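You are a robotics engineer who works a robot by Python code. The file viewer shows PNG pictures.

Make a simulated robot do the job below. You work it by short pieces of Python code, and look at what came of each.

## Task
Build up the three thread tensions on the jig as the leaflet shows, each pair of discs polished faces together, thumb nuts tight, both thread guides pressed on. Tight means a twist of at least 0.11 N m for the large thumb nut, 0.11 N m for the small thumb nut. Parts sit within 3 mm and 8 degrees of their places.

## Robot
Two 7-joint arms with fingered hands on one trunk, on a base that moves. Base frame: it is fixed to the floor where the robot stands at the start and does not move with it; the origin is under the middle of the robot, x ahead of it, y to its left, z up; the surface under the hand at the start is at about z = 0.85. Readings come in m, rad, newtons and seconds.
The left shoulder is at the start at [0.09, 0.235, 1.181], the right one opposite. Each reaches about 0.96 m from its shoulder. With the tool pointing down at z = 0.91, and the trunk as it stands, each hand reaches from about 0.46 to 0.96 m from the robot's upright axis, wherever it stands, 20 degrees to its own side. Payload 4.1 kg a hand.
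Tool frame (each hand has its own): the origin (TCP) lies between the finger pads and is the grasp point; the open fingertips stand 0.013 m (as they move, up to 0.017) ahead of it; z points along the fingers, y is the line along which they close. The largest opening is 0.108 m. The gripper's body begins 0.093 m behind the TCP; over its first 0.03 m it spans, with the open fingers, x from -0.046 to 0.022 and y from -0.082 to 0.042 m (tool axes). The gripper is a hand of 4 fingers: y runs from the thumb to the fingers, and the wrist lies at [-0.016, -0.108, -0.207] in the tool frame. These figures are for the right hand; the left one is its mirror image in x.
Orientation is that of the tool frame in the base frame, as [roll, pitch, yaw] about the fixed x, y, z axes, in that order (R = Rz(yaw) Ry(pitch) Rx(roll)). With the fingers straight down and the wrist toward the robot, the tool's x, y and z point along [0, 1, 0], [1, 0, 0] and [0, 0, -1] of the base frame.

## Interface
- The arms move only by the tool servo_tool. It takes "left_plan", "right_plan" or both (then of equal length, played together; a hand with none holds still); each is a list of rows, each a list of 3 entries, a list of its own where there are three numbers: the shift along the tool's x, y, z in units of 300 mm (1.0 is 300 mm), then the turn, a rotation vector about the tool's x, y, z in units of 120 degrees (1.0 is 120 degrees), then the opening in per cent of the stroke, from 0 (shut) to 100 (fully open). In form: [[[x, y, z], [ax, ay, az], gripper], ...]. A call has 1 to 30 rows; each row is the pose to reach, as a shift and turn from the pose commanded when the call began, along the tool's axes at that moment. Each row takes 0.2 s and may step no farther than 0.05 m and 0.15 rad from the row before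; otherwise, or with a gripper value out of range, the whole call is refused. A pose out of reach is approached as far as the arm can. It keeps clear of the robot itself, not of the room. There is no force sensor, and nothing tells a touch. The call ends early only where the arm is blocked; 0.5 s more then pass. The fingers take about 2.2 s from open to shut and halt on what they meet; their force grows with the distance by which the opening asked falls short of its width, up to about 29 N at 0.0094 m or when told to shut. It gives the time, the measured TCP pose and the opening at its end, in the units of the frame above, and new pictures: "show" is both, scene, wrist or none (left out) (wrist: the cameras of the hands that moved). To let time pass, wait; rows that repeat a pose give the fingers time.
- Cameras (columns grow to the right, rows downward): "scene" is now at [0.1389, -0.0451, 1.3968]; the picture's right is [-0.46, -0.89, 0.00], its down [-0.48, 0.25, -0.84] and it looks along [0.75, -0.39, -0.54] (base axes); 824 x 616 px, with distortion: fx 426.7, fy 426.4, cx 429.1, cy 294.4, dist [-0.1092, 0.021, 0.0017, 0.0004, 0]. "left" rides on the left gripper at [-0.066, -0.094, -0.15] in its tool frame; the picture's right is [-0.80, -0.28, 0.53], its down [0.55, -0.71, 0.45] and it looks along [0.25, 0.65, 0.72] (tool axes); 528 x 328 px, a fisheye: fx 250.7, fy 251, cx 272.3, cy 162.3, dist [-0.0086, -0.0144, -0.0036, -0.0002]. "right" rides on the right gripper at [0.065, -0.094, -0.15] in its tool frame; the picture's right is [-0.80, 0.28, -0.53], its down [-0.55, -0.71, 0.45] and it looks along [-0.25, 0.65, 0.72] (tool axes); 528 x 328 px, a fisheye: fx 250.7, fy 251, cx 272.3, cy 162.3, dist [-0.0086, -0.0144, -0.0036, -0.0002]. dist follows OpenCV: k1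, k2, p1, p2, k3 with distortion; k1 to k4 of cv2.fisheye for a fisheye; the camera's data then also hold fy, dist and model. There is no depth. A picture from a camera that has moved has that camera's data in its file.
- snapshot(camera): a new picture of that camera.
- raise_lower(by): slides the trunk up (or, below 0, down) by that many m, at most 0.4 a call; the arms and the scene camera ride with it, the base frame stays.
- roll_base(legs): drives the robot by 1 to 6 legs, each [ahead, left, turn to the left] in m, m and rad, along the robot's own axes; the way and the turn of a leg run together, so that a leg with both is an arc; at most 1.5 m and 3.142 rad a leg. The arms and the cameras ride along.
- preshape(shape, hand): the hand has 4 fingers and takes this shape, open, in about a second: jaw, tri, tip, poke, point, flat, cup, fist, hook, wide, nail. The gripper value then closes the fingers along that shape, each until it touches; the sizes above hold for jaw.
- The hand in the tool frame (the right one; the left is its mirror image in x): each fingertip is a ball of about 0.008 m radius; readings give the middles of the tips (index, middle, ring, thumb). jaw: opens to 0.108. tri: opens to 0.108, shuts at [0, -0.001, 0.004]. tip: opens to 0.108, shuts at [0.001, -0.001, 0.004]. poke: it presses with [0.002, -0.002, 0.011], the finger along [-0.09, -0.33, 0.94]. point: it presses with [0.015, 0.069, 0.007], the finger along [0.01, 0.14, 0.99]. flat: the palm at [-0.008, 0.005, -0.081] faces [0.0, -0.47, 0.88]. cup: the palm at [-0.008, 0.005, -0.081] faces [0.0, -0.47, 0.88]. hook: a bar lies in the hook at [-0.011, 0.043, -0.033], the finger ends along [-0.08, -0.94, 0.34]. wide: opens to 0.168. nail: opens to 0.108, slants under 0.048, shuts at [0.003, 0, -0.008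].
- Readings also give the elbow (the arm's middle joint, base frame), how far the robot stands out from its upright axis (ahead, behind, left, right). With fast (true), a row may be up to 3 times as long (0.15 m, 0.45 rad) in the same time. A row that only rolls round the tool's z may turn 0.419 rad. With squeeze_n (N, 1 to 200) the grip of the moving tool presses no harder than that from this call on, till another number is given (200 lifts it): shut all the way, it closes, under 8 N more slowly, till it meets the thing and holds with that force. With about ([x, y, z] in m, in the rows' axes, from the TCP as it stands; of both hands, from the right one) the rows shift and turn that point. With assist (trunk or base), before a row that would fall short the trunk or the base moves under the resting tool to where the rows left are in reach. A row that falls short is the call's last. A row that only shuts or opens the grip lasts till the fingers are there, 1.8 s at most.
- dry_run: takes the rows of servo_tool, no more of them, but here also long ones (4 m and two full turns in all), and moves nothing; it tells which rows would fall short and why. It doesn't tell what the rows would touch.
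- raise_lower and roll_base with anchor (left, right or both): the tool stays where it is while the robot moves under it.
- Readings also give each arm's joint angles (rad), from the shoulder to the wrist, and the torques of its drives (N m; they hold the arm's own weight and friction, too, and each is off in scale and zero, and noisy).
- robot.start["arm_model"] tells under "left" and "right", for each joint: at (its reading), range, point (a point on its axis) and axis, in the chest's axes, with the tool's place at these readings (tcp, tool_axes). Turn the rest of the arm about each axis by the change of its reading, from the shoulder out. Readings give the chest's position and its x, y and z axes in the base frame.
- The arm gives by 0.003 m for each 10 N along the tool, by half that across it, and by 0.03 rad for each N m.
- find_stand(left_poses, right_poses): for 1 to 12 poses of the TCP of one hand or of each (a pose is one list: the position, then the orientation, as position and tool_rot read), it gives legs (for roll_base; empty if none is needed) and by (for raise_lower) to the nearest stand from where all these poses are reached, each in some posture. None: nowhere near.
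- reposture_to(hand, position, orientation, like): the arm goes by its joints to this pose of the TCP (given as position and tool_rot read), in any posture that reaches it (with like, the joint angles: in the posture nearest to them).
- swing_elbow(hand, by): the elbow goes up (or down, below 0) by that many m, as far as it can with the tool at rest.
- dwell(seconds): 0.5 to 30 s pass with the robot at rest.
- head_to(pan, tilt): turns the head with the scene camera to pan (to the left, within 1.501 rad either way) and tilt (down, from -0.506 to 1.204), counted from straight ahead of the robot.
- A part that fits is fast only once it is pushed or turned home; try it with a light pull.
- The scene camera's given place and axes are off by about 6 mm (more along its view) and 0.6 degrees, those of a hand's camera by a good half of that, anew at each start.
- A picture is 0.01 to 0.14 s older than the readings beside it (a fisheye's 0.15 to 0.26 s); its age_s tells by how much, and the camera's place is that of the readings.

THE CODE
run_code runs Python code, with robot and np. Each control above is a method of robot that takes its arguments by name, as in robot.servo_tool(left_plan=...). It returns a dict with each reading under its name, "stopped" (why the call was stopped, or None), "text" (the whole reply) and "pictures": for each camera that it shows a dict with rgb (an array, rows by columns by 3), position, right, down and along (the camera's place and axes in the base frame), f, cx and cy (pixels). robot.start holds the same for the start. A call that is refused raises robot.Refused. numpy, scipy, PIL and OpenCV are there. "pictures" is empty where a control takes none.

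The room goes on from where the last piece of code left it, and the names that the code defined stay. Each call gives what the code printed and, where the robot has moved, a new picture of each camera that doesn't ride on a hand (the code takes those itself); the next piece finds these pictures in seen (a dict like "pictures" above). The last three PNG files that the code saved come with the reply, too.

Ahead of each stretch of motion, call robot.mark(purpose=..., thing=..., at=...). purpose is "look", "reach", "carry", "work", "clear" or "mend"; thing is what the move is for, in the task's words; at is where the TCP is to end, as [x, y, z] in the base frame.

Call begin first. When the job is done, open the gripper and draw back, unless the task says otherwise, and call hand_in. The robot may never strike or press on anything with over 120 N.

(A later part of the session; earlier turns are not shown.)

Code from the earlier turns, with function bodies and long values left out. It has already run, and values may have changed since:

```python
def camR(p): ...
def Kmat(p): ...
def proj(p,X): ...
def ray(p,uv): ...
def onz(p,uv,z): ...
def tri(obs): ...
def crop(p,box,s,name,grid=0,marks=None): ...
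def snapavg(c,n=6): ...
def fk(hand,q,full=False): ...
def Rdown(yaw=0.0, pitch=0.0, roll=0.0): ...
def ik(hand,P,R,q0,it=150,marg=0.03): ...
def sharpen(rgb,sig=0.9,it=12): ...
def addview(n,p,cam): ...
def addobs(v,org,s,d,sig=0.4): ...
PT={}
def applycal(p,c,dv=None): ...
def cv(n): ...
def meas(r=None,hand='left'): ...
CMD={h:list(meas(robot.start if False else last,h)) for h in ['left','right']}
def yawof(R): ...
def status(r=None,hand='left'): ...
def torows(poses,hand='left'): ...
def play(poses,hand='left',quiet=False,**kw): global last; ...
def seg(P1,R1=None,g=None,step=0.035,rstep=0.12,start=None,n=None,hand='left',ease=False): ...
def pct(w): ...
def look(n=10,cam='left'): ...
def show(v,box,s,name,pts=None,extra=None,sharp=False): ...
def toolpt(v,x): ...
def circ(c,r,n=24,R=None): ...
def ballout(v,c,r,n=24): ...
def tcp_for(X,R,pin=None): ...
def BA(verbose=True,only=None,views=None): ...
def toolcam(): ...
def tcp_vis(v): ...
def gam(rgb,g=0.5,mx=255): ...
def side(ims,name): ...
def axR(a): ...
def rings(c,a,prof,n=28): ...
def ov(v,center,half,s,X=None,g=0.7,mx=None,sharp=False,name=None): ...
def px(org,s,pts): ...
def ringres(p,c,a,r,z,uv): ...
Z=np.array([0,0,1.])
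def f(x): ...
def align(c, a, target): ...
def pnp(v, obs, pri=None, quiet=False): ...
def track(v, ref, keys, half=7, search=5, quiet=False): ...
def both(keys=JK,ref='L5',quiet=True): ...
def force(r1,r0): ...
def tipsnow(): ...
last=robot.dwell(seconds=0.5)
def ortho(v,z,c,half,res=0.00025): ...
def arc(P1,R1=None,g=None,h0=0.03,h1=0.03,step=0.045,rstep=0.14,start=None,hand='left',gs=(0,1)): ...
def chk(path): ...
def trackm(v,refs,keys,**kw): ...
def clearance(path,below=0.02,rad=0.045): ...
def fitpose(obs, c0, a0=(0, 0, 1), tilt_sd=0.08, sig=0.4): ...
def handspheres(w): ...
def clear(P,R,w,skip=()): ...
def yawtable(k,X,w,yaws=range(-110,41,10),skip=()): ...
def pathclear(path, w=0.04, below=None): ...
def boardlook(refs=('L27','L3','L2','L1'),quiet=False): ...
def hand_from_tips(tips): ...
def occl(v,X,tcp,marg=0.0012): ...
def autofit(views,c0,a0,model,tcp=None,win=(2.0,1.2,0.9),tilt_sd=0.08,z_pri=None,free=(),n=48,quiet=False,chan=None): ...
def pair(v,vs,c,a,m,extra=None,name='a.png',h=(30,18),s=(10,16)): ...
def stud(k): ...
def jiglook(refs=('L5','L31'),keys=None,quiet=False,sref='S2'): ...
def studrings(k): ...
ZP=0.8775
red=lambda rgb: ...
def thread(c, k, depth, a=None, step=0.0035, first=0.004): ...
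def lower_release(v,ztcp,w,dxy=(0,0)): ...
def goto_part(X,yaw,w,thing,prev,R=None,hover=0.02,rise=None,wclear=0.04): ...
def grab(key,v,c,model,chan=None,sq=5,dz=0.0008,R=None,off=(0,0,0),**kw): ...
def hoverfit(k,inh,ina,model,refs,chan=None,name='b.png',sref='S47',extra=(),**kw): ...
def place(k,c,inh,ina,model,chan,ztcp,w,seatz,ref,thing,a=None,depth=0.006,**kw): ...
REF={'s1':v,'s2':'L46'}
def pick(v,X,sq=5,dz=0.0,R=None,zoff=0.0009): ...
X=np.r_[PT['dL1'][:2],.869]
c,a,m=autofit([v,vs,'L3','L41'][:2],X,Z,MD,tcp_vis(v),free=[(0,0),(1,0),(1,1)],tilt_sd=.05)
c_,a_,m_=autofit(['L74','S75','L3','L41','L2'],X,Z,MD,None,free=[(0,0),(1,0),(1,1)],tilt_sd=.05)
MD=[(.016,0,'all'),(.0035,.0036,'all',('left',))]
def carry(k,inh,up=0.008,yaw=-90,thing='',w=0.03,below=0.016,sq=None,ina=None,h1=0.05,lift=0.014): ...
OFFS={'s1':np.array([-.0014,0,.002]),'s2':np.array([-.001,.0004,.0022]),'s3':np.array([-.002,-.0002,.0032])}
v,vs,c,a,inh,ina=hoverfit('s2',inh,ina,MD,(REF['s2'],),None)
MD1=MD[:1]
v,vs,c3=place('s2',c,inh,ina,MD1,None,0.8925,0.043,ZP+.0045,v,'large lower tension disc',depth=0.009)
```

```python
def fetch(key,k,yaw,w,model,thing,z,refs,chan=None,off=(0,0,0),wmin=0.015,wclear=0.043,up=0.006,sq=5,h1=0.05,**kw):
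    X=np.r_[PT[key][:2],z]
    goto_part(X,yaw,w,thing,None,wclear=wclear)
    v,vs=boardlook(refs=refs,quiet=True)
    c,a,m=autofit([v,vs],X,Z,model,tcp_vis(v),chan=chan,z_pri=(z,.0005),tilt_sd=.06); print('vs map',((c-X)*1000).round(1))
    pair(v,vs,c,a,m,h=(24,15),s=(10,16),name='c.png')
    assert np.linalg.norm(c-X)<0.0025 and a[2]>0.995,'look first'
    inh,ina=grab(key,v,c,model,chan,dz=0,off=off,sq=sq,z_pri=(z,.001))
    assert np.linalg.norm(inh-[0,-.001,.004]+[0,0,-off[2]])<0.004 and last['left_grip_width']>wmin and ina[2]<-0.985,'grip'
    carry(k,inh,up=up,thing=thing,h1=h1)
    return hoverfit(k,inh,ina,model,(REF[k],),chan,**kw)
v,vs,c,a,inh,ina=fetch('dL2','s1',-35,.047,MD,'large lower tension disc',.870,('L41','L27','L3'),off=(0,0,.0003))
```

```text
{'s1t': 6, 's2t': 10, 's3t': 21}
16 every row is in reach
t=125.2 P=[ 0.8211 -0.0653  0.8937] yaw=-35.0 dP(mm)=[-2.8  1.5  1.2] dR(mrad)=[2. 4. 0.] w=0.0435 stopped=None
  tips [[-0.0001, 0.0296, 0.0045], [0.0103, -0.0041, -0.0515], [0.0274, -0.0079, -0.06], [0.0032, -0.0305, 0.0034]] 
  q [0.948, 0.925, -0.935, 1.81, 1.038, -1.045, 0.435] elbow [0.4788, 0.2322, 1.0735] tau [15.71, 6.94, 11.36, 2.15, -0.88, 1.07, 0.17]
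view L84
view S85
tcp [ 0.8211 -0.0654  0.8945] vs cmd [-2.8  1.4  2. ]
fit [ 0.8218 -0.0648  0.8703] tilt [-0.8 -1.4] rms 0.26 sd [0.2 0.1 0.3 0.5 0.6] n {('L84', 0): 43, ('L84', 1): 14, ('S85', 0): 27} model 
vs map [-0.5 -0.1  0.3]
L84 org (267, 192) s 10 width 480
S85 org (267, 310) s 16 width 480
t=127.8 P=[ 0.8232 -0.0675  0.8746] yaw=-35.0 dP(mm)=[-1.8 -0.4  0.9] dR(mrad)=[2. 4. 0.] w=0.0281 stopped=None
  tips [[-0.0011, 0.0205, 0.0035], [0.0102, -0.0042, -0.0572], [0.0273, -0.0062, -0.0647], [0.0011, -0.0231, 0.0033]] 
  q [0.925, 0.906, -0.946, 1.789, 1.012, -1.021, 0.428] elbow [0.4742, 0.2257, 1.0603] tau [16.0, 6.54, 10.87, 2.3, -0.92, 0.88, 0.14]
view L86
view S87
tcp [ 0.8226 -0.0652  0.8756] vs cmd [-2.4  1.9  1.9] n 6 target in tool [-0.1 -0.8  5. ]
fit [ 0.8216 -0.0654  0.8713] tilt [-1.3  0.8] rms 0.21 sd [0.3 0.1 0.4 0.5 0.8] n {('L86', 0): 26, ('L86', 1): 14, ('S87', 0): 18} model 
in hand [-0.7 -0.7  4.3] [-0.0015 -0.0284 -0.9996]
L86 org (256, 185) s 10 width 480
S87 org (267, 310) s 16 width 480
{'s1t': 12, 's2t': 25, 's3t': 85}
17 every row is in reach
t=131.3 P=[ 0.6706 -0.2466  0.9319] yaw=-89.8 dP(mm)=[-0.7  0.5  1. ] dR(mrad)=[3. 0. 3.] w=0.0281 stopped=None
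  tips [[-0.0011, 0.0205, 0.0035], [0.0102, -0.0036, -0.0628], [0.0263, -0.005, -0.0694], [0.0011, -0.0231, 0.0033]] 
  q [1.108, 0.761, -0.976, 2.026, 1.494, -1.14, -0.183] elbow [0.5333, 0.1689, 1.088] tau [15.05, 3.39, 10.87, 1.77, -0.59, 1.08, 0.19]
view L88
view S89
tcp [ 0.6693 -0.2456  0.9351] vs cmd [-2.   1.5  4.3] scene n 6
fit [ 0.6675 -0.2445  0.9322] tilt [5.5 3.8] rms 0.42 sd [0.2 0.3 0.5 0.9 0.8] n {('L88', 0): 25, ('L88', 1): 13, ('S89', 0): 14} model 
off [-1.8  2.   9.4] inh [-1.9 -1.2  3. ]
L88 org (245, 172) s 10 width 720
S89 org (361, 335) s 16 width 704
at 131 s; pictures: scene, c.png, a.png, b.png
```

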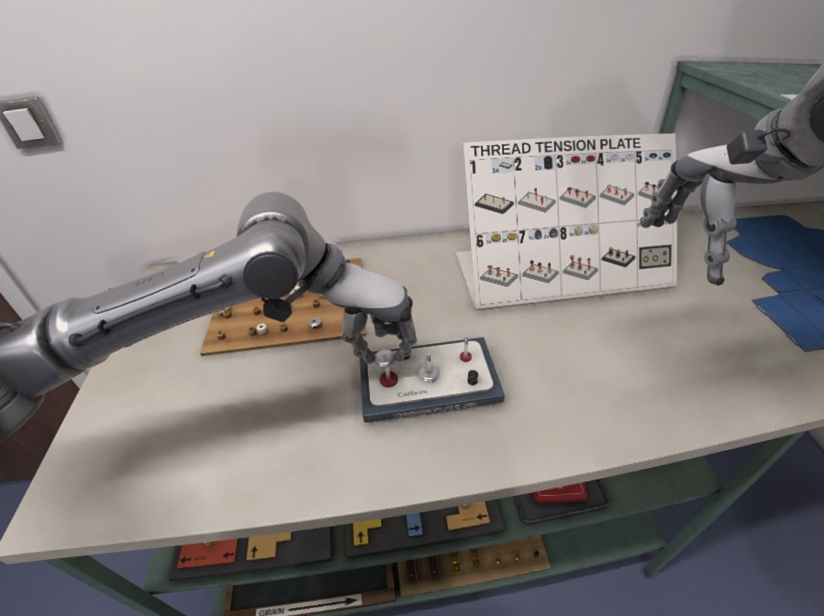

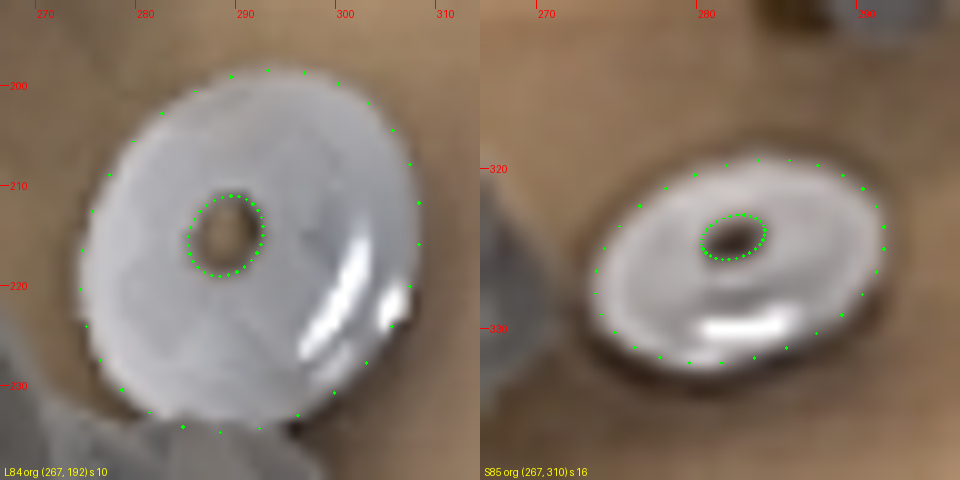

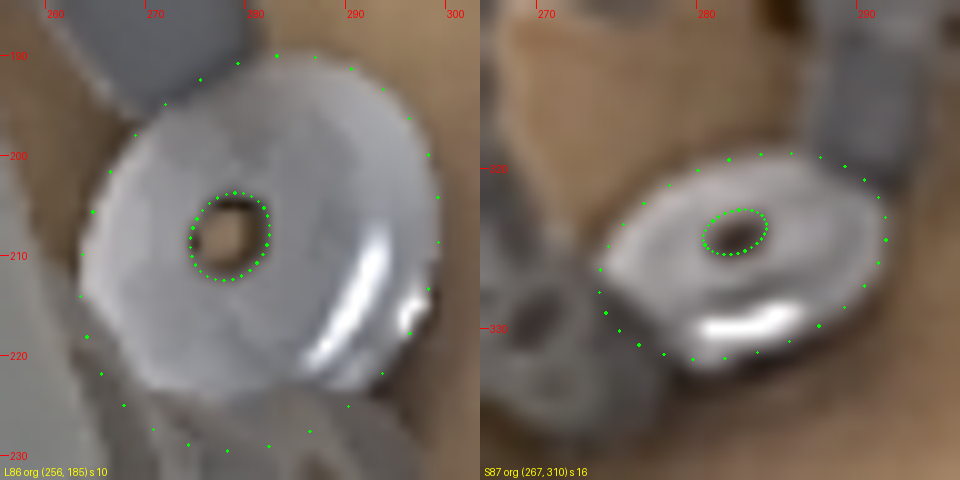

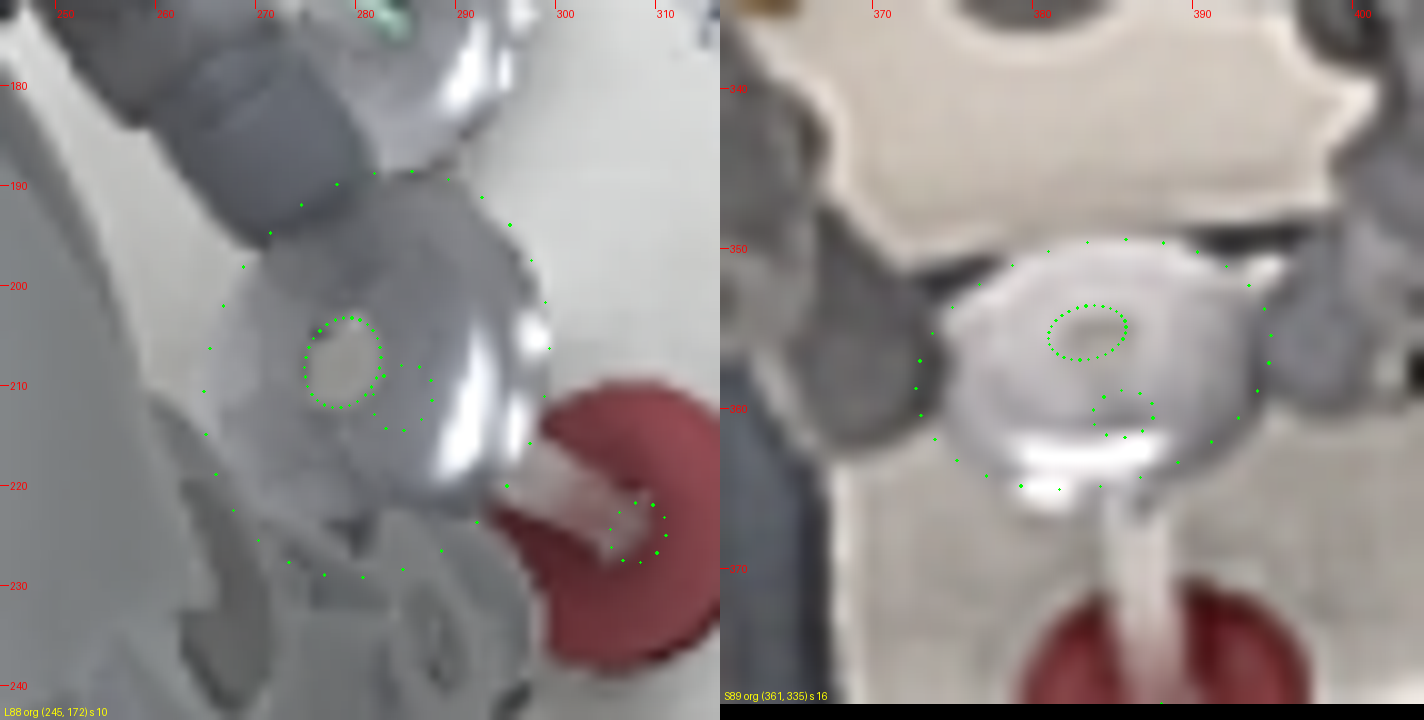

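```python
h,e=tri([(cv(v),px((245,172),10,(343,362))),(cv(vs),px((361,335),16,(378,342)))]); P,R=tcp_vis(v); print((h-stud('s1'))*1000,e,R.T@(h-P))
P1,R1=align(np.array([0.6678,-0.2450,0.9308]),Z,stud('s1')+[0,0,.003])
P0=CMD['left'][0]
play([(P0*.4+P1*.6,R1,0),(P1,R1,0),(P1,R1,0)])
v,vs,c,a,inh,ina=hoverfit('s1',np.array([-.0013,-.0006,.0043]),np.array([0,0,-1.]),MD,(v,),None,tilt_sd=.03)
```

```text
[-0.9954  1.293  11.2953] [array([0.21, 0.05]), array([ 0.05, -0.11])] [-0.0011 -0.0005  0.0011]
t=132.0 P=[ 0.6714 -0.2488  0.926 ] yaw=-89.8 dP(mm)=[-1.4 -0.3  0.1] dR(mrad)=[3. 0. 3.] w=0.0281 stopped=None
  tips [[-0.0011, 0.0205, 0.0035], [0.0102, -0.0036, -0.0628], [0.0263, -0.005, -0.0694], [0.0011, -0.0231, 0.0033]] 
  q [1.103, 0.754, -0.981, 2.019, 1.487, -1.134, -0.187] elbow [0.5317, 0.1651, 1.0847] tau [14.38, 4.0, 10.49, 1.78, -0.61, 1.05, 0.16]
view L90
view S91
tcp [ 0.6706 -0.2466  0.9304] vs cmd [-2.2  1.9  4.5] scene n 6
fit [ 0.6703 -0.2464  0.9247] tilt [ 0.6 -2. ] rms 0.31 sd [0.1 0.2 0.3 0.7 0.8] n {('L90', 0): 18, ('L90', 1): 10, ('S91', 0): 18} model 
off [1.  0.1 1.9] inh [-0.4 -0.2  5.7]
L90 org (245, 173) s 10 width 720
S91 org (363, 337) s 16 width 704
at 132 s; pictures: scene, b.png
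```

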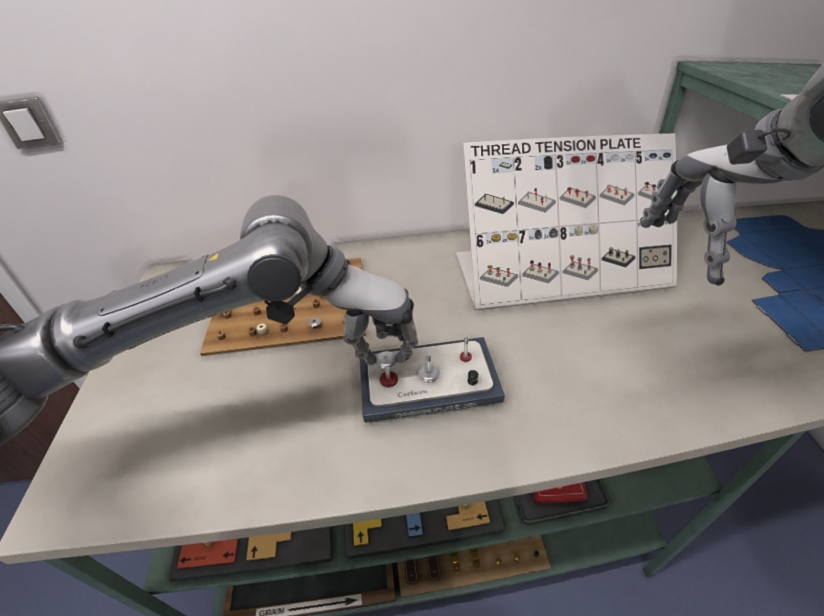

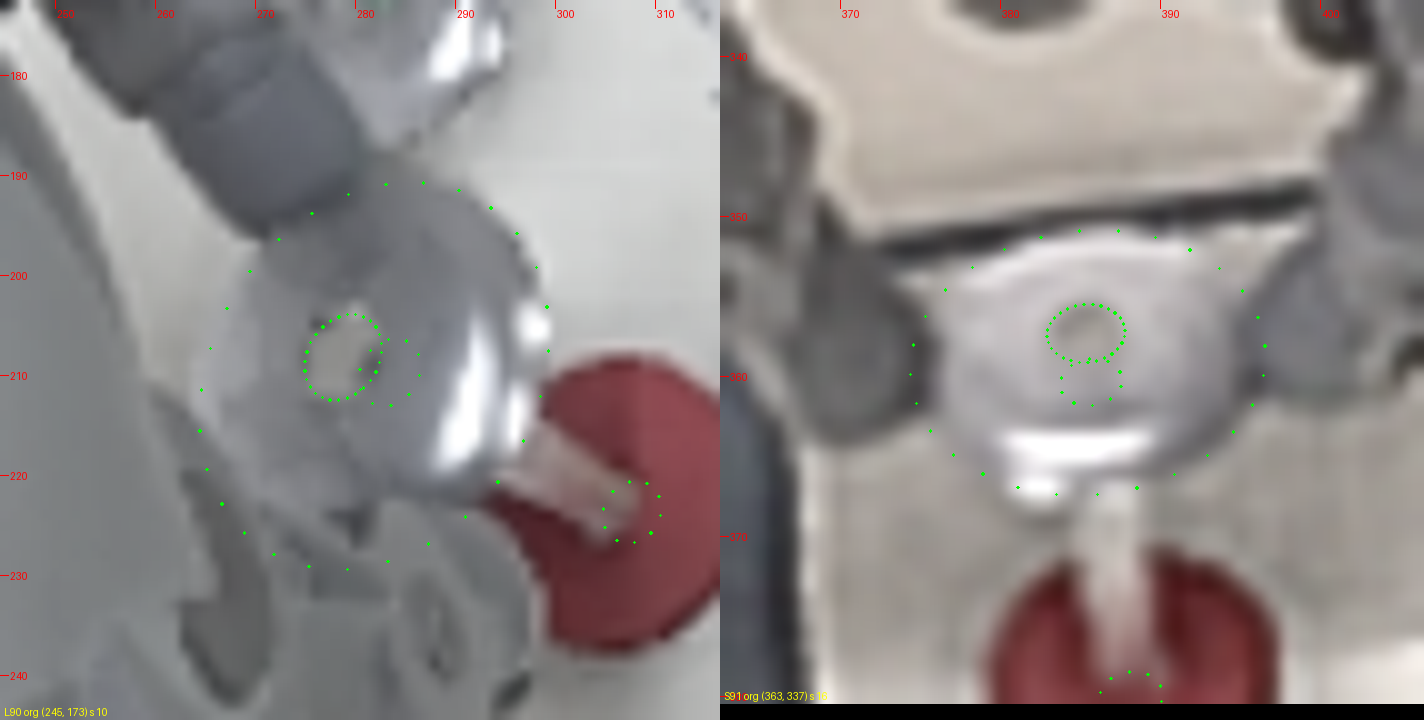

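```python
c=np.array([0.6699,-0.2464,0.9255]); inh=np.array([-.0008,-.0003,.005])
v,vs,c3=place('s1',c,inh,ina,MD1,None,0.8935,0.043,ZP+.0045,v,'large lower tension disc',depth=0.009)
```

```text
t=133.5 P=[ 0.6701 -0.249   0.9143] yaw=-89.8 dP(mm)=[-2.1 -0.5  0.1] dR(mrad)=[3. 0. 3.] w=0.0286 stopped=None
  tips [[-0.0004, 0.0188, 0.0041], [0.0102, -0.0036, -0.0628], [0.0263, -0.005, -0.0694], [0.0011, -0.0231, 0.0033]] 
  q [1.087, 0.745, -0.993, 2.012, 1.466, -1.124, -0.194] elbow [0.5308, 0.1649, 1.0774] tau [14.57, 3.3, 11.19, 2.27, -0.59, 1.34, 0.14]
view L92
view S93
tcp [ 0.6704 -0.2483  0.9181] vs cmd [-1.8  0.3  3.9] scene n 6
fit [ 0.6706 -0.248   0.9118] tilt [-0.7  1.3] rms 0.26 sd [0.2 0.2 0.4 0.7 0.9] n {('L92', 0): 24, ('S93', 0): 17} model 
off [  1.3  -1.6 -11. ] moved in hand [1.  0.  1.3] tilt change 3.4
L92 org (255, 184) s 10 width 520
S93 org (371, 348) s 16 width 512
Traceback (most recent call last):
  File "code69", line 3, in <module>
    v,vs,c3=place('s1',c,inh,ina,MD1,None,0.8935,0.043,ZP+.0045,v,'large lower tension disc',depth=0.009)
            ~~~~~^^^^^^^^^^^^^^^^^^^^^^^^^^^^^^^^^^^^^^^^^^^^^^^^^^^^^^^^^^^^^^^^^^^^^^^^^^^^^^^^^^^^^^^^
  File "code55", line 9, in place
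    assert off[2]<-0.003 and np.linalg.norm(d)<0.0028 and np.hypot(*off[:2])<0.002,'not threaded'
           ^^^^^^^^^^^^^^^^^^^^^^^^^^^^^^^^^^^^^^^^^^^^^^^^^^^^^^^^^^^^^^^^^^^^^^^
AssertionError: not threaded
at 133 s; pictures: scene, a.png
```

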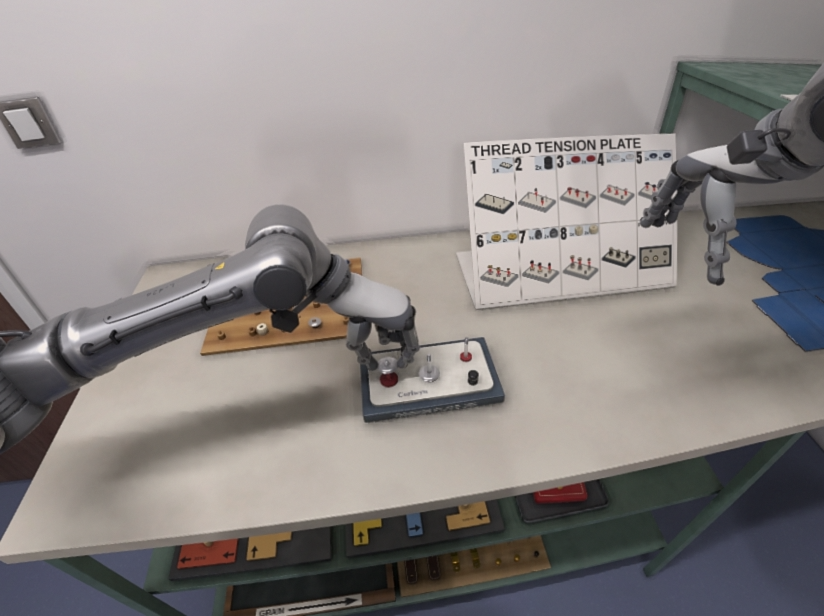

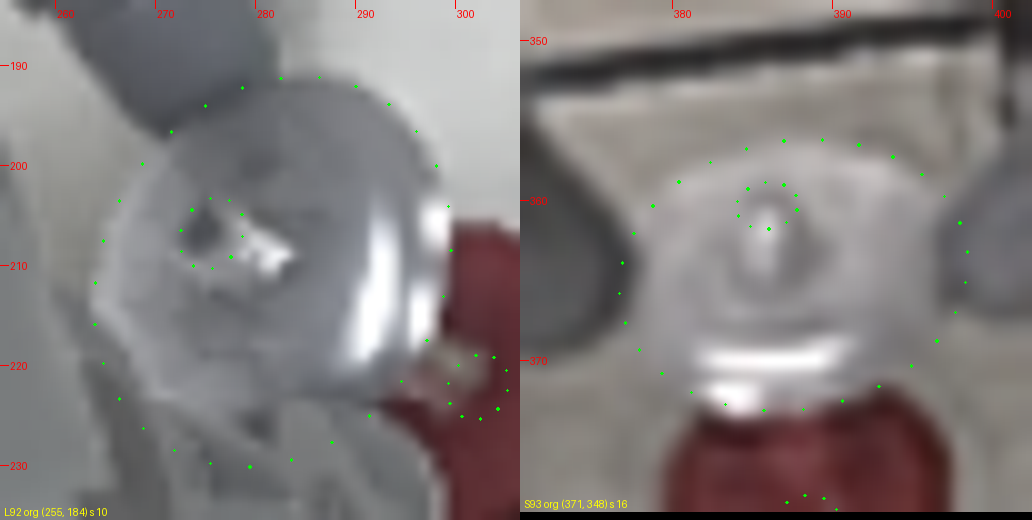

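```python
def finish(k,v,model,chan,ztcp,w,seatz,dxy=(0,0),name='b.png'):
    lower_release(v,ztcp,w,dxy)
    v,vs=jiglook(refs=(v,),sref='S47',quiet=True)
    seat=np.r_[stud(k)[:2],seatz]
    c3,a3,m=autofit([v,vs],seat,Z,model,tcp_vis(v),chan=chan,win=(3,2,1)); print('seat off',((c3-seat)*1000).round(1))
    pair(v,vs,c3,a3,m,None,h=(26,16),s=(10,16),name=name)
    return v,vs,c3
def place(k,c,inh,ina,model,chan,ztcp,w,seatz,ref,thing,a=None,depth=0.006,**kw):
    robot.mark(purpose='carry',thing=thing,at=[*stud(k)[:2],ztcp])
    play(thread(c,k,depth,a))
    v,vs=jiglook(refs=(ref,),sref='S47',quiet=True)
    P,R=tcp_vis(v); c2,a2,m=autofit([v,vs],P+R@inh,R@ina,model,(P,R),chan=chan,**kw); off=c2-stud(k); d=R.T@(c2-P)-inh; tc=np.degrees(np.arccos(min(1,a2@(R@ina))))
    print('off',(off*1000).round(1),'moved in hand',(d*1000).round(1),'tilt change',tc.round(1))
    pair(v,vs,c2,a2,m,studrings(k),h=(26,16),s=(10,16),name='a.png')
    global lastv; lastv=v
    assert off[2]<-0.003 and d[2]>-0.0025 and np.hypot(*off[:2])<0.0025 and tc<9,'not threaded'
    return finish(k,v,model,chan,ztcp,w,seatz,-off[:2]*0.5)
v,vs,c3=finish('s1','L92',MD1,None,0.8935,0.043,ZP+.0045,(-0.0004,0.0009))
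assert abs(c3[2]-0.882)<0.0025
X=np.r_[PT['dS'][:2],.870]
goto_part(X,-50,.037,'small lower tension disc',None,wclear=0.043)
v,vs=boardlook(refs=('L84','L41','L27'),quiet=True)
MDS=[(.0115,0,'all'),(.003,.003,'all',('left',))]
c,a,m=autofit([v,vs],X,Z,MDS,tcp_vis(v),free=[(0,0),(1,0),(1,1)],tilt_sd=.1)
pair(v,vs,c,a,m,h=(20,12),s=(14,23),name='a.png')
```

```text
t=135.4 P=[ 0.6707 -0.2479  0.891 ] yaw=-89.8 dP(mm)=[-1.1 -0.3  1.4] dR(mrad)=[3. 0. 3.] w=0.0409 stopped=None
  tips [[-0.0001, 0.029, 0.0036], [0.0089, -0.0048, -0.0506], [0.0267, -0.0078, -0.0602], [0.0017, -0.0296, 0.0029]] 
  q [1.052, 0.735, -1.016, 1.998, 1.429, -1.101, -0.216] elbow [0.5232, 0.1657, 1.0601] tau [14.64, 3.43, 10.55, 2.4, -0.38, 0.89, 0.17]
view L94
view S95
tcp [ 0.6708 -0.2467  0.8929] vs cmd [-1.   0.9  3.3] scene n 7
fit [ 0.6703 -0.2472  0.8823] tilt [-1.4 -1.3] rms 0.31 sd [0.1 0.1 0.2 0.6 0.6] n {('L94', 0): 38, ('S95', 0): 23} model 
seat off [ 1.  -0.8  0.3]
L94 org (258, 184) s 10 width 520
S95 org (372, 361) s 16 width 512
{'s1t': 11, 's2t': 12, 's3t': 77}
12 every row is in reach
t=138.2 P=[ 0.8231 -0.1231  0.8924] yaw=-50.1 dP(mm)=[-2.2 -0.1 -0.1] dR(mrad)=[-1. -2. -1.] w=0.0361 stopped=None
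  tips [[-0.0004, 0.0266, 0.0041], [0.008, -0.0047, -0.051], [0.0274, -0.0074, -0.0599], [0.002, -0.0263, 0.0033]] 
  q [1.021, 0.836, -0.965, 1.731, 1.203, -1.016, 0.157] elbow [0.5049, 0.1974, 1.0746] tau [15.92, 6.05, 10.61, 2.3, -0.91, 1.05, 0.15]
view L96
view S97
tcp [ 0.8234 -0.1212  0.8936] vs cmd [-1.9  1.9  1.1]
fit [ 0.8238 -0.1208  0.8704] tilt [-1.5 -1.3] rms 0.24 sd [0.2 0.1 0.3 1.1 0.9] n {('L96', 0): 38, ('L96', 1): 14, ('S97', 0): 27} model [[11.5, 0.0], [3.6, 3.7]]
L96 org (270, 196) s 14 width 560
S97 org (302, 310) s 23 width 552
at 138 s; pictures: scene, b.png, a.png
```

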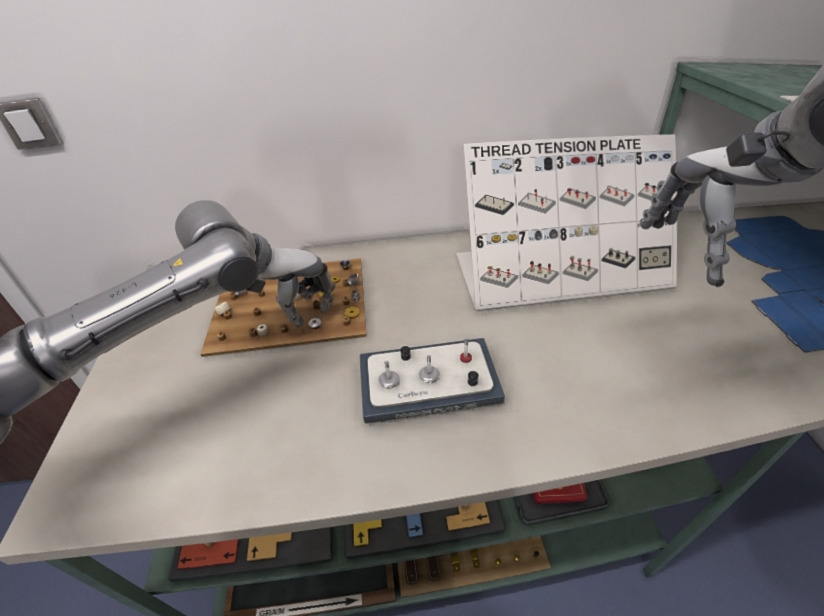

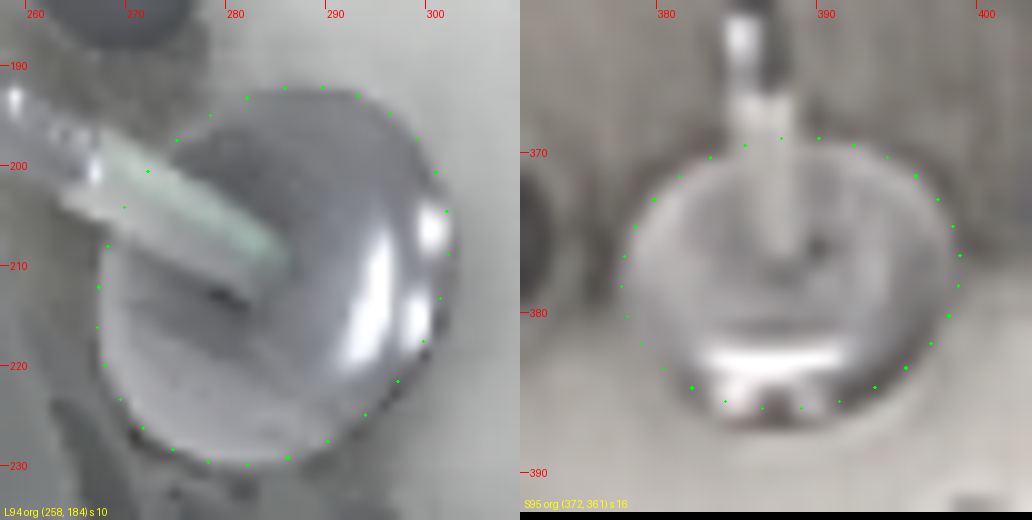

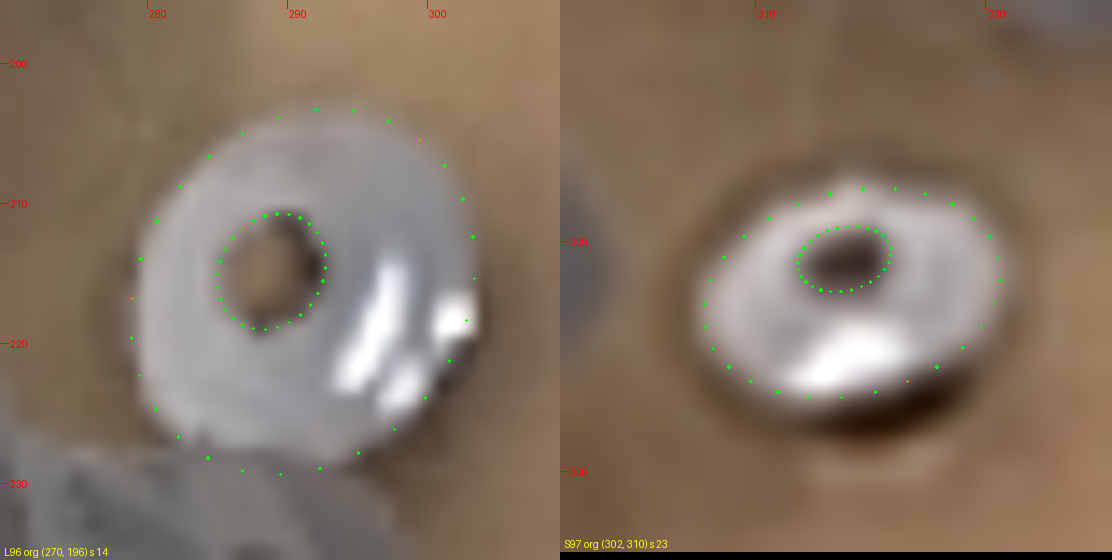

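```python
MDS=[(.0115,0,'all'),(.0036,.0037,'all',('left',))]
inh,ina=grab('dS',v,c,MDS,None,dz=-0.0003,off=(0,0,.0002),z_pri=(.8703,.001),tilt_sd=.04)
assert np.linalg.norm(inh-[0,-.001,.004])<0.004 and last['left_grip_width']>0.012 and ina[2]<-0.985
REF['s3']='L68'
carry('s3',inh,up=0.005,thing='small lower tension disc',h1=0.07)
v,vs,c,a,inh,ina=hoverfit('s3',inh,ina,MDS,(REF['s3'],),None,tilt_sd=.03)
```

```text
t=140.8 P=[ 0.8233 -0.1233  0.8745] yaw=-50.1 dP(mm)=[-2.5  0.3  1.1] dR(mrad)=[-1. -2. -1.] w=0.0179 stopped=None
  tips [[-0.0012, 0.0166, 0.0036], [0.0091, -0.0032, -0.0564], [0.0272, -0.0069, -0.0652], [0.0002, -0.0176, 0.0031]] 
  q [1.0, 0.82, -0.976, 1.712, 1.18, -0.993, 0.148] elbow [0.5049, 0.196, 1.0638] tau [16.34, 5.09, 11.05, 2.63, -0.79, 1.24, 0.26]
view L98
view S99
tcp [ 0.8242 -0.1228  0.8748] vs cmd [-1.7  0.8  1.4] n 2 target in tool [ 1.  -1.8  4.2]
fit [ 0.8245 -0.1216  0.871 ] tilt [-0.7  1.1] rms 0.22 sd [0.3 0.1 0.4 0.6 1. ] n {('L98', 0): 23, ('L98', 1): 14, ('S99', 0): 16} model 
in hand [ 1.  -0.8  3.8] [ 0.0052 -0.0188 -0.9998]
L98 org (254, 186) s 10 width 480
S99 org (299, 306) s 16 width 480
{'s1t': 70, 's2t': 30, 's3t': 11}
16 every row is in reach
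t=144.7 P=[ 0.6965 -0.3703  0.9281] yaw=-89.7 dP(mm)=[-1.9 -0.3 -0.1] dR(mrad)=[-3.  1.  6.] w=0.0178 stopped=None
  tips [[-0.0012, 0.0166, 0.0036], [0.0087, -0.0032, -0.0606], [0.0267, -0.005, -0.0689], [0.0002, -0.0176, 0.0031]] 
  q [1.232, 0.464, -1.049, 1.756, 1.412, -1.122, -0.133] elbow [0.5692, 0.0523, 1.085] tau [16.3, 2.0, 10.7, 2.07, -0.46, 1.0, 0.11]
view L100
view S101
tcp [ 0.6963 -0.3705  0.9311] vs cmd [-2.1 -0.5  2.9] scene n 6
fit [ 0.6978 -0.3707  0.9264] tilt [ 0.3 -0.1] rms 0.25 sd [0.2 0.3 0.4 0.7 1.1] n {('L100', 0): 19, ('L100', 1): 13, ('S101', 0): 16} model 
off [ 0.4 -1.3  3.6] inh [1.5 0.2 4.8]
L100 org (242, 174) s 10 width 720
S101 org (444, 314) s 16 width 704
at 145 s; pictures: scene, a.png, b.png
```

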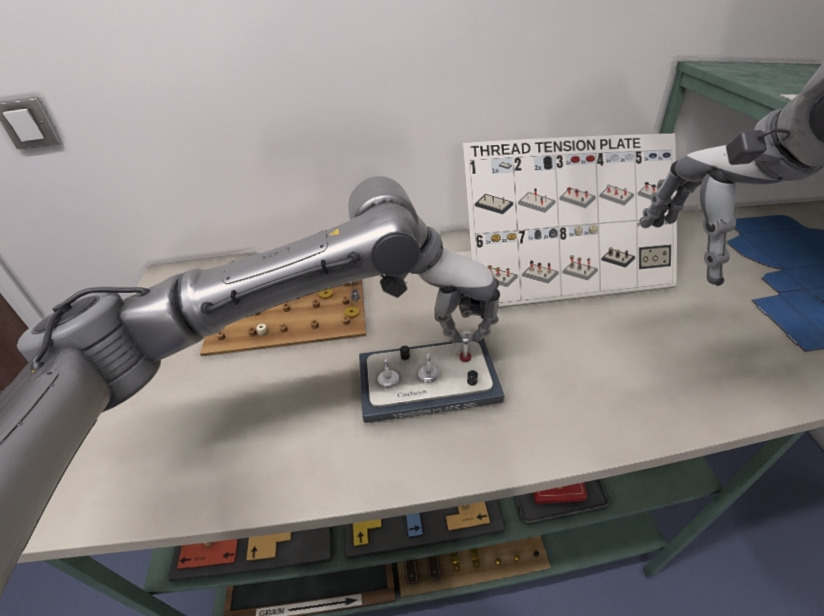

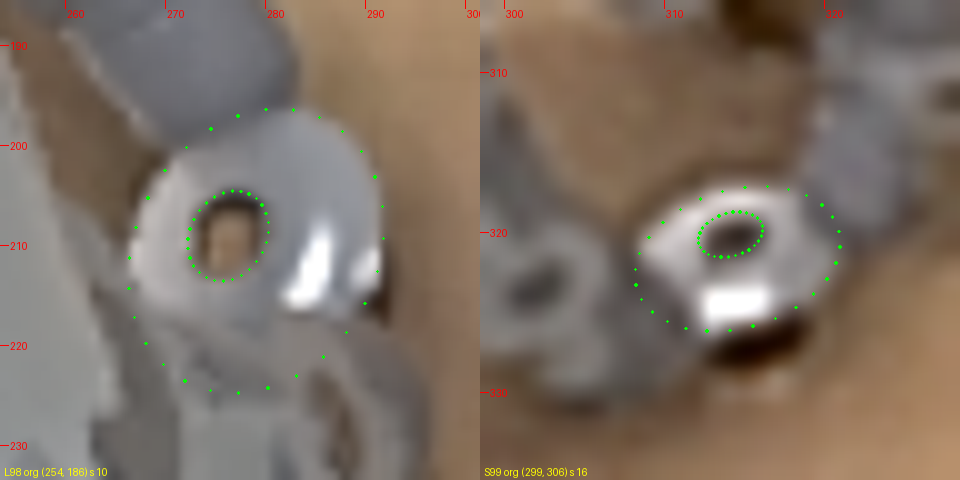

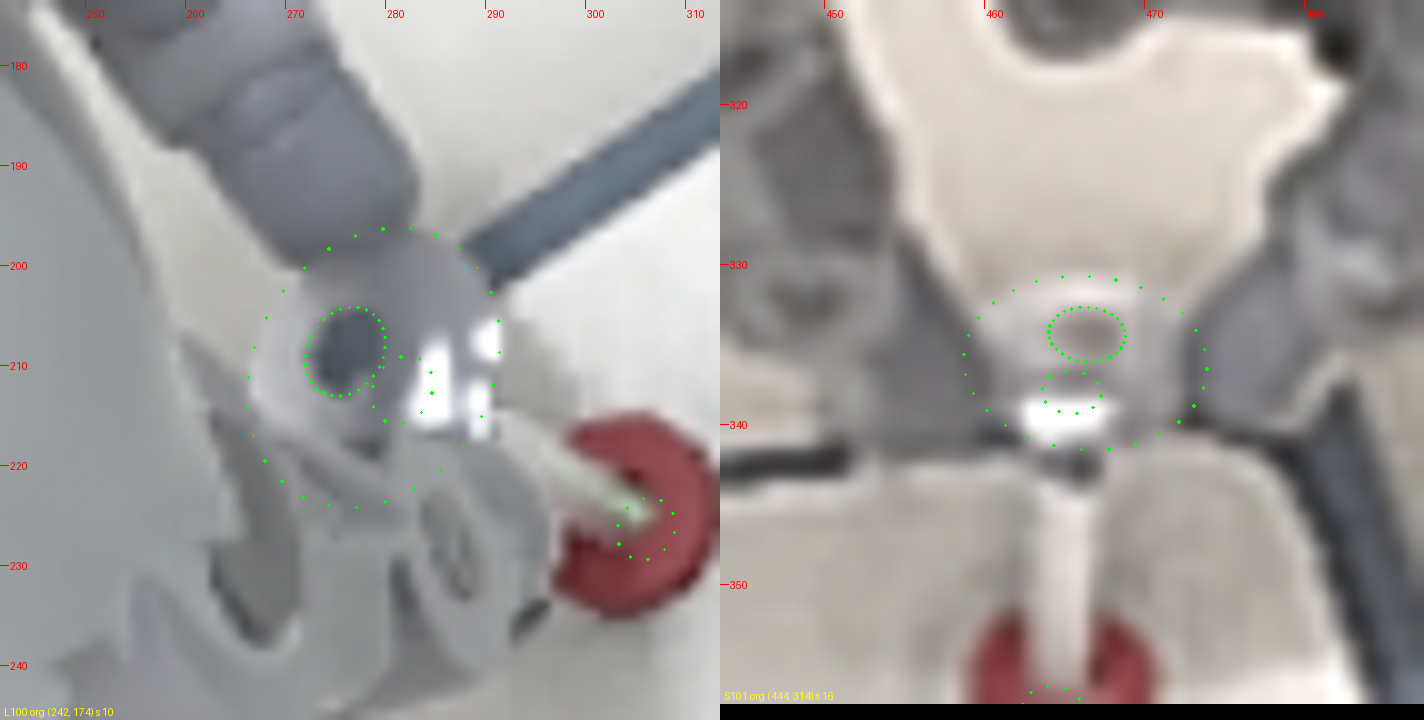

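```python
SC={'s1':np.array([.0002,-.0002,0]),'s2':np.zeros(3),'s3':np.array([.0002,-.0004,0])}
def stud(k): return np.r_[(PT[k+'t'][:2]*2+PT[k+'b'][:2])/3,0.9228]+SC[k]
v,vs,c3=place('s3',c,inh,ina,MDS[:1],None,0.894,0.035,ZP+.005,v,'small lower tension disc',depth=0.009,tilt_sd=.04)
assert abs(c3[2]-0.8825)<0.0025
X=np.r_[PT['uL2'][:2],.873]
goto_part(X,-35,.047,'large upper tension disc',None,wclear=0.035)
v,vs=boardlook(refs=('L52','L41'),quiet=True)
side([ov(v,X,24,14,None,g=.8),ov(vs,X,14,24,None,sharp=True,g=.8)],'c.png')
```

```text
t=145.9 P=[ 0.6966 -0.3693  0.9156] yaw=-89.7 dP(mm)=[-1.5 -0.1 -0. ] dR(mrad)=[-3.  1.  6.] w=0.0167 stopped=None
  tips [[-0.0012, 0.0166, 0.0036], [0.009, -0.0017, -0.0623], [0.0267, -0.005, -0.0689], [0.0002, -0.0176, 0.0031]] 
  q [1.223, 0.469, -1.075, 1.752, 1.405, -1.096, -0.138] elbow [0.5739, 0.052, 1.0843] tau [16.05, 2.54, 10.15, 1.66, -0.49, 1.05, 0.13]
view L102
view S103
tcp [ 0.696  -0.3697  0.9203] vs cmd [-2.1 -0.6  4.6] scene n 7
fit [ 0.6974 -0.3699  0.9153] tilt [2.3 1.2] rms 0.32 sd [0.2 0.4 0.6 1.1 1.4] n {('L102', 0): 24, ('S103', 0): 12} model 
off [-0.2 -0.  -7.5] moved in hand [-0.2 -0.1  0.2] tilt change 2.3
L102 org (252, 184) s 10 width 520
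S103 org (449, 325) s 16 width 512
t=148.8 P=[ 0.6963 -0.3689  0.8912] yaw=-89.7 dP(mm)=[-2.   0.2  1.8] dR(mrad)=[-3.  1.  6.] w=0.0318 stopped=None
  tips [[0.0001, 0.0256, 0.0043], [0.0107, -0.0041, -0.0532], [0.0274, -0.0071, -0.0596], [0.0019, -0.0255, 0.0037]] 
  q [1.189, 0.456, -1.098, 1.733, 1.375, -1.07, -0.161] elbow [0.5666, 0.0529, 1.0673] tau [15.73, 1.87, 11.1, 2.57, -0.48, 0.92, 0.17]
view L104
view S105
tcp [ 0.697  -0.3689  0.8922] vs cmd [-1.2  0.3  2.8] scene n 4
fit [ 0.6981 -0.37    0.8821] tilt [-1.3 -1.7] rms 0.34 sd [0.2 0.2 0.4 0.9 0.9] n {('L104', 0): 41, ('S105', 0): 22} model 
seat off [ 0.5 -0.2 -0.4]
L104 org (256, 184) s 10 width 520
S105 org (448, 339) s 16 width 512
{'s1t': 72, 's2t': 20, 's3t': 10}
21 every row is in reach
t=153.2 P=[ 0.9911 -0.0606  0.8974] yaw=-34.8 dP(mm)=[-1.1  0.5  1.9] dR(mrad)=[-2.  2.  4.] w=0.0425 stopped=None
  tips [[0.0001, 0.0303, 0.0047], [0.0105, -0.0042, -0.051], [0.0274, -0.0071, -0.0596], [0.0032, -0.0322, 0.0034]] 
  q [1.253, 0.567, -0.958, 0.876, 1.347, -0.965, -0.143] elbow [0.571, 0.0869, 1.1101] tau [20.43, 6.68, 6.86, 2.26, -0.67, 1.1, 0.13]
view L106
view S107
tcp [ 0.9909 -0.0596  0.8981] vs cmd [-1.3  1.5  2.6]
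L106 org (268, 193) s 14 width 672
S107 org (276, 253) s 24 width 672
at 153 s; pictures: scene, a.png, b.png, c.png
```

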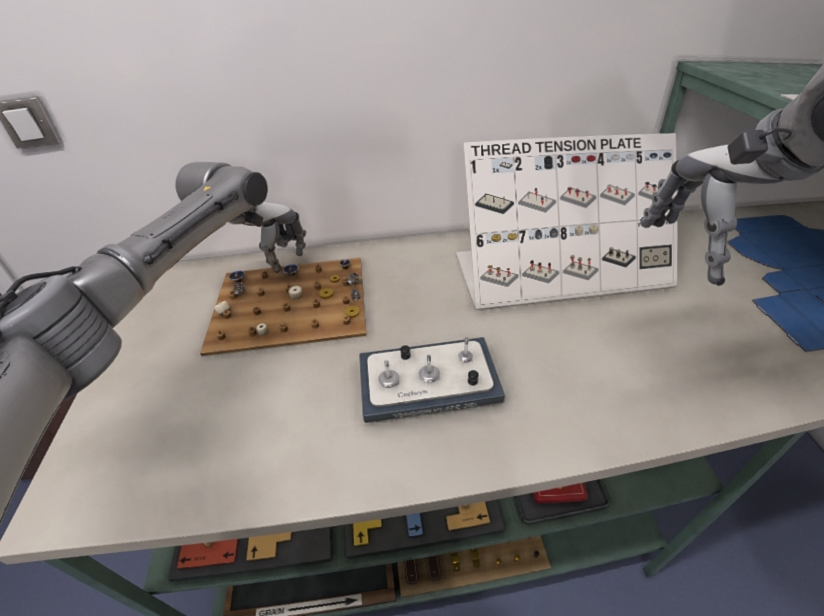

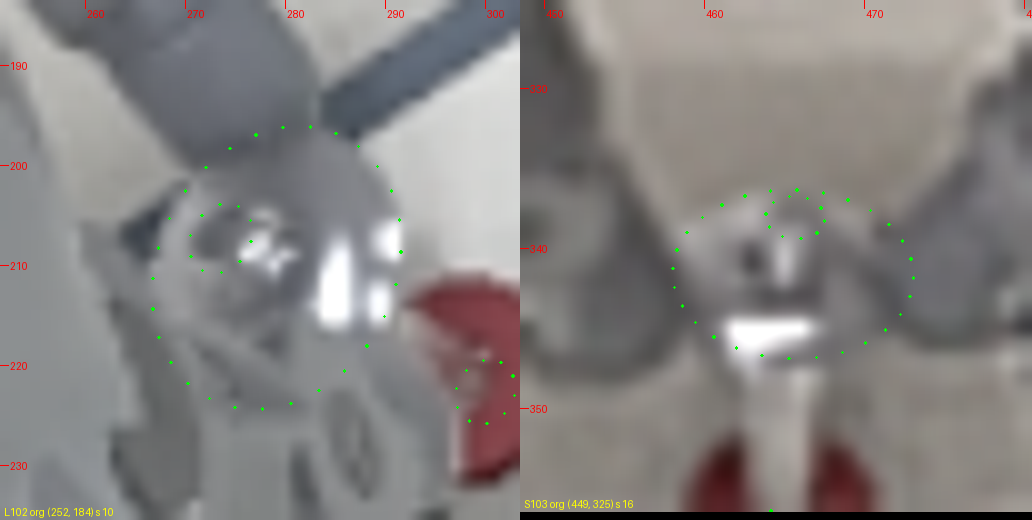

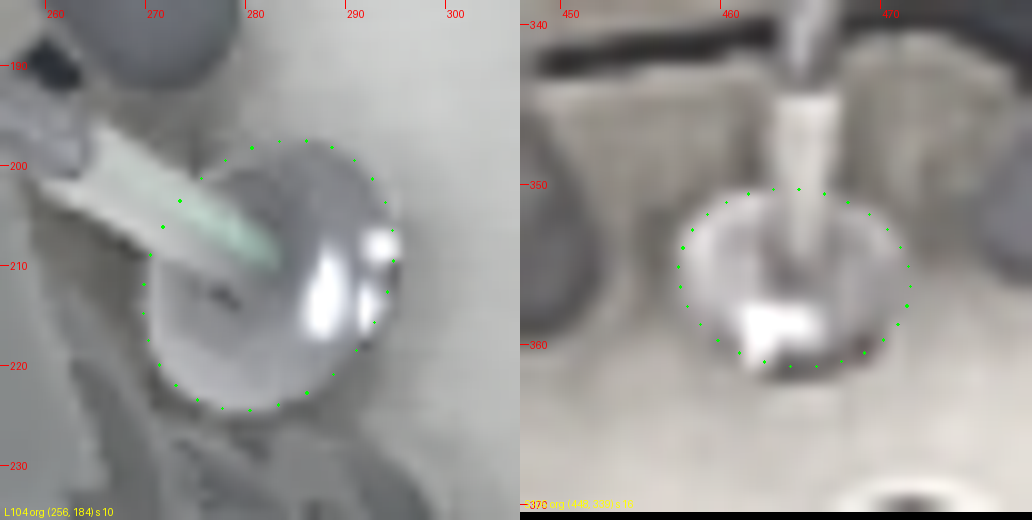

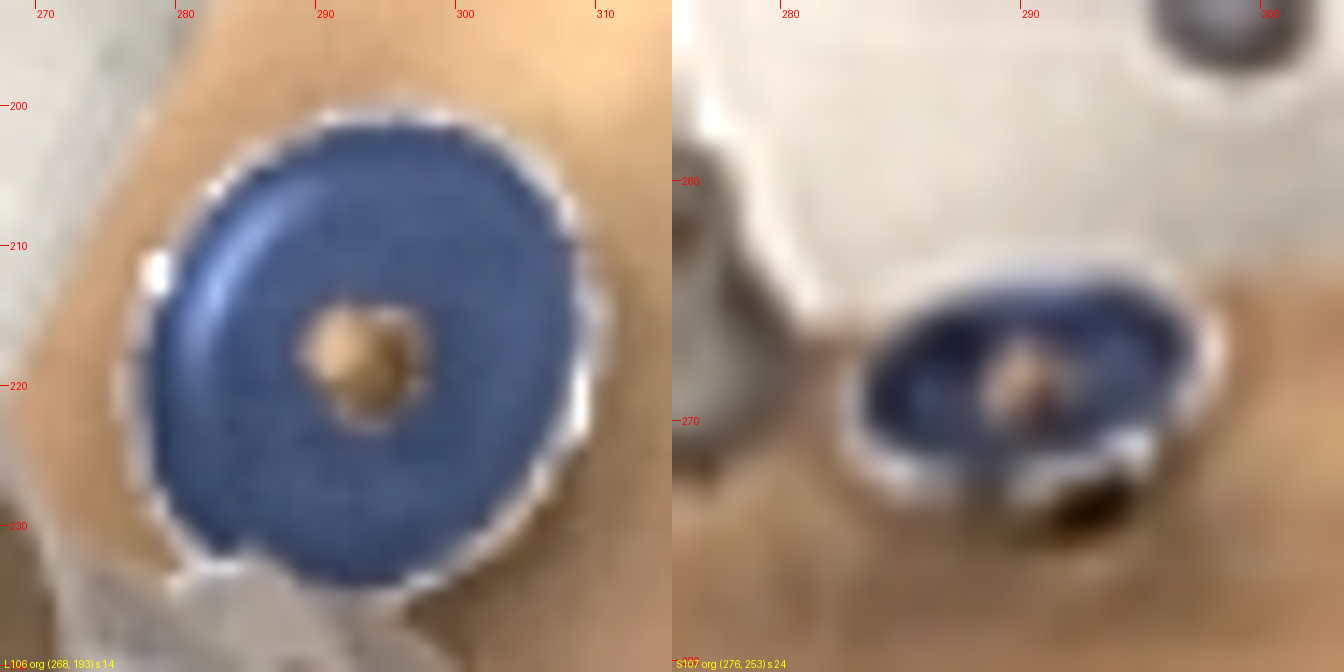

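```python
MU=[(.0148,0,'all')]
c,a,m=autofit([v,vs],X,Z,MU,tcp_vis(v),free=[(0,0)],tilt_sd=.06)
c_,a_,m_=autofit([v,vs,'L52','L41'],X,Z,MU,None,free=[(0,0)],tilt_sd=.06)
pair(v,vs,c,a,m+[(.0036,-.002)],h=(22,13),s=(12,20))
```

```text
fit [ 0.9908 -0.0588  0.8716] tilt [-0.7  0.1] rms 0.34 sd [0.4 0.1 0.6 0.9 0.9] n {('L106', 0): 46, ('S107', 0): 24} model [[14.8, 0.0]]
fit [ 0.9894 -0.059   0.8736] tilt [-0.6 -0.1] rms 0.32 sd [0.1 0.1 0.2 0.6 0.5] n {('L106', 0): 47, ('S107', 0): 25, ('L52', 0): 41, ('L41', 0): 29} model [[14.6, 0.0]]
L106 org (270, 195) s 12 width 528
S107 org (277, 255) s 20 width 520
at 153 s; pictures: a.png
```

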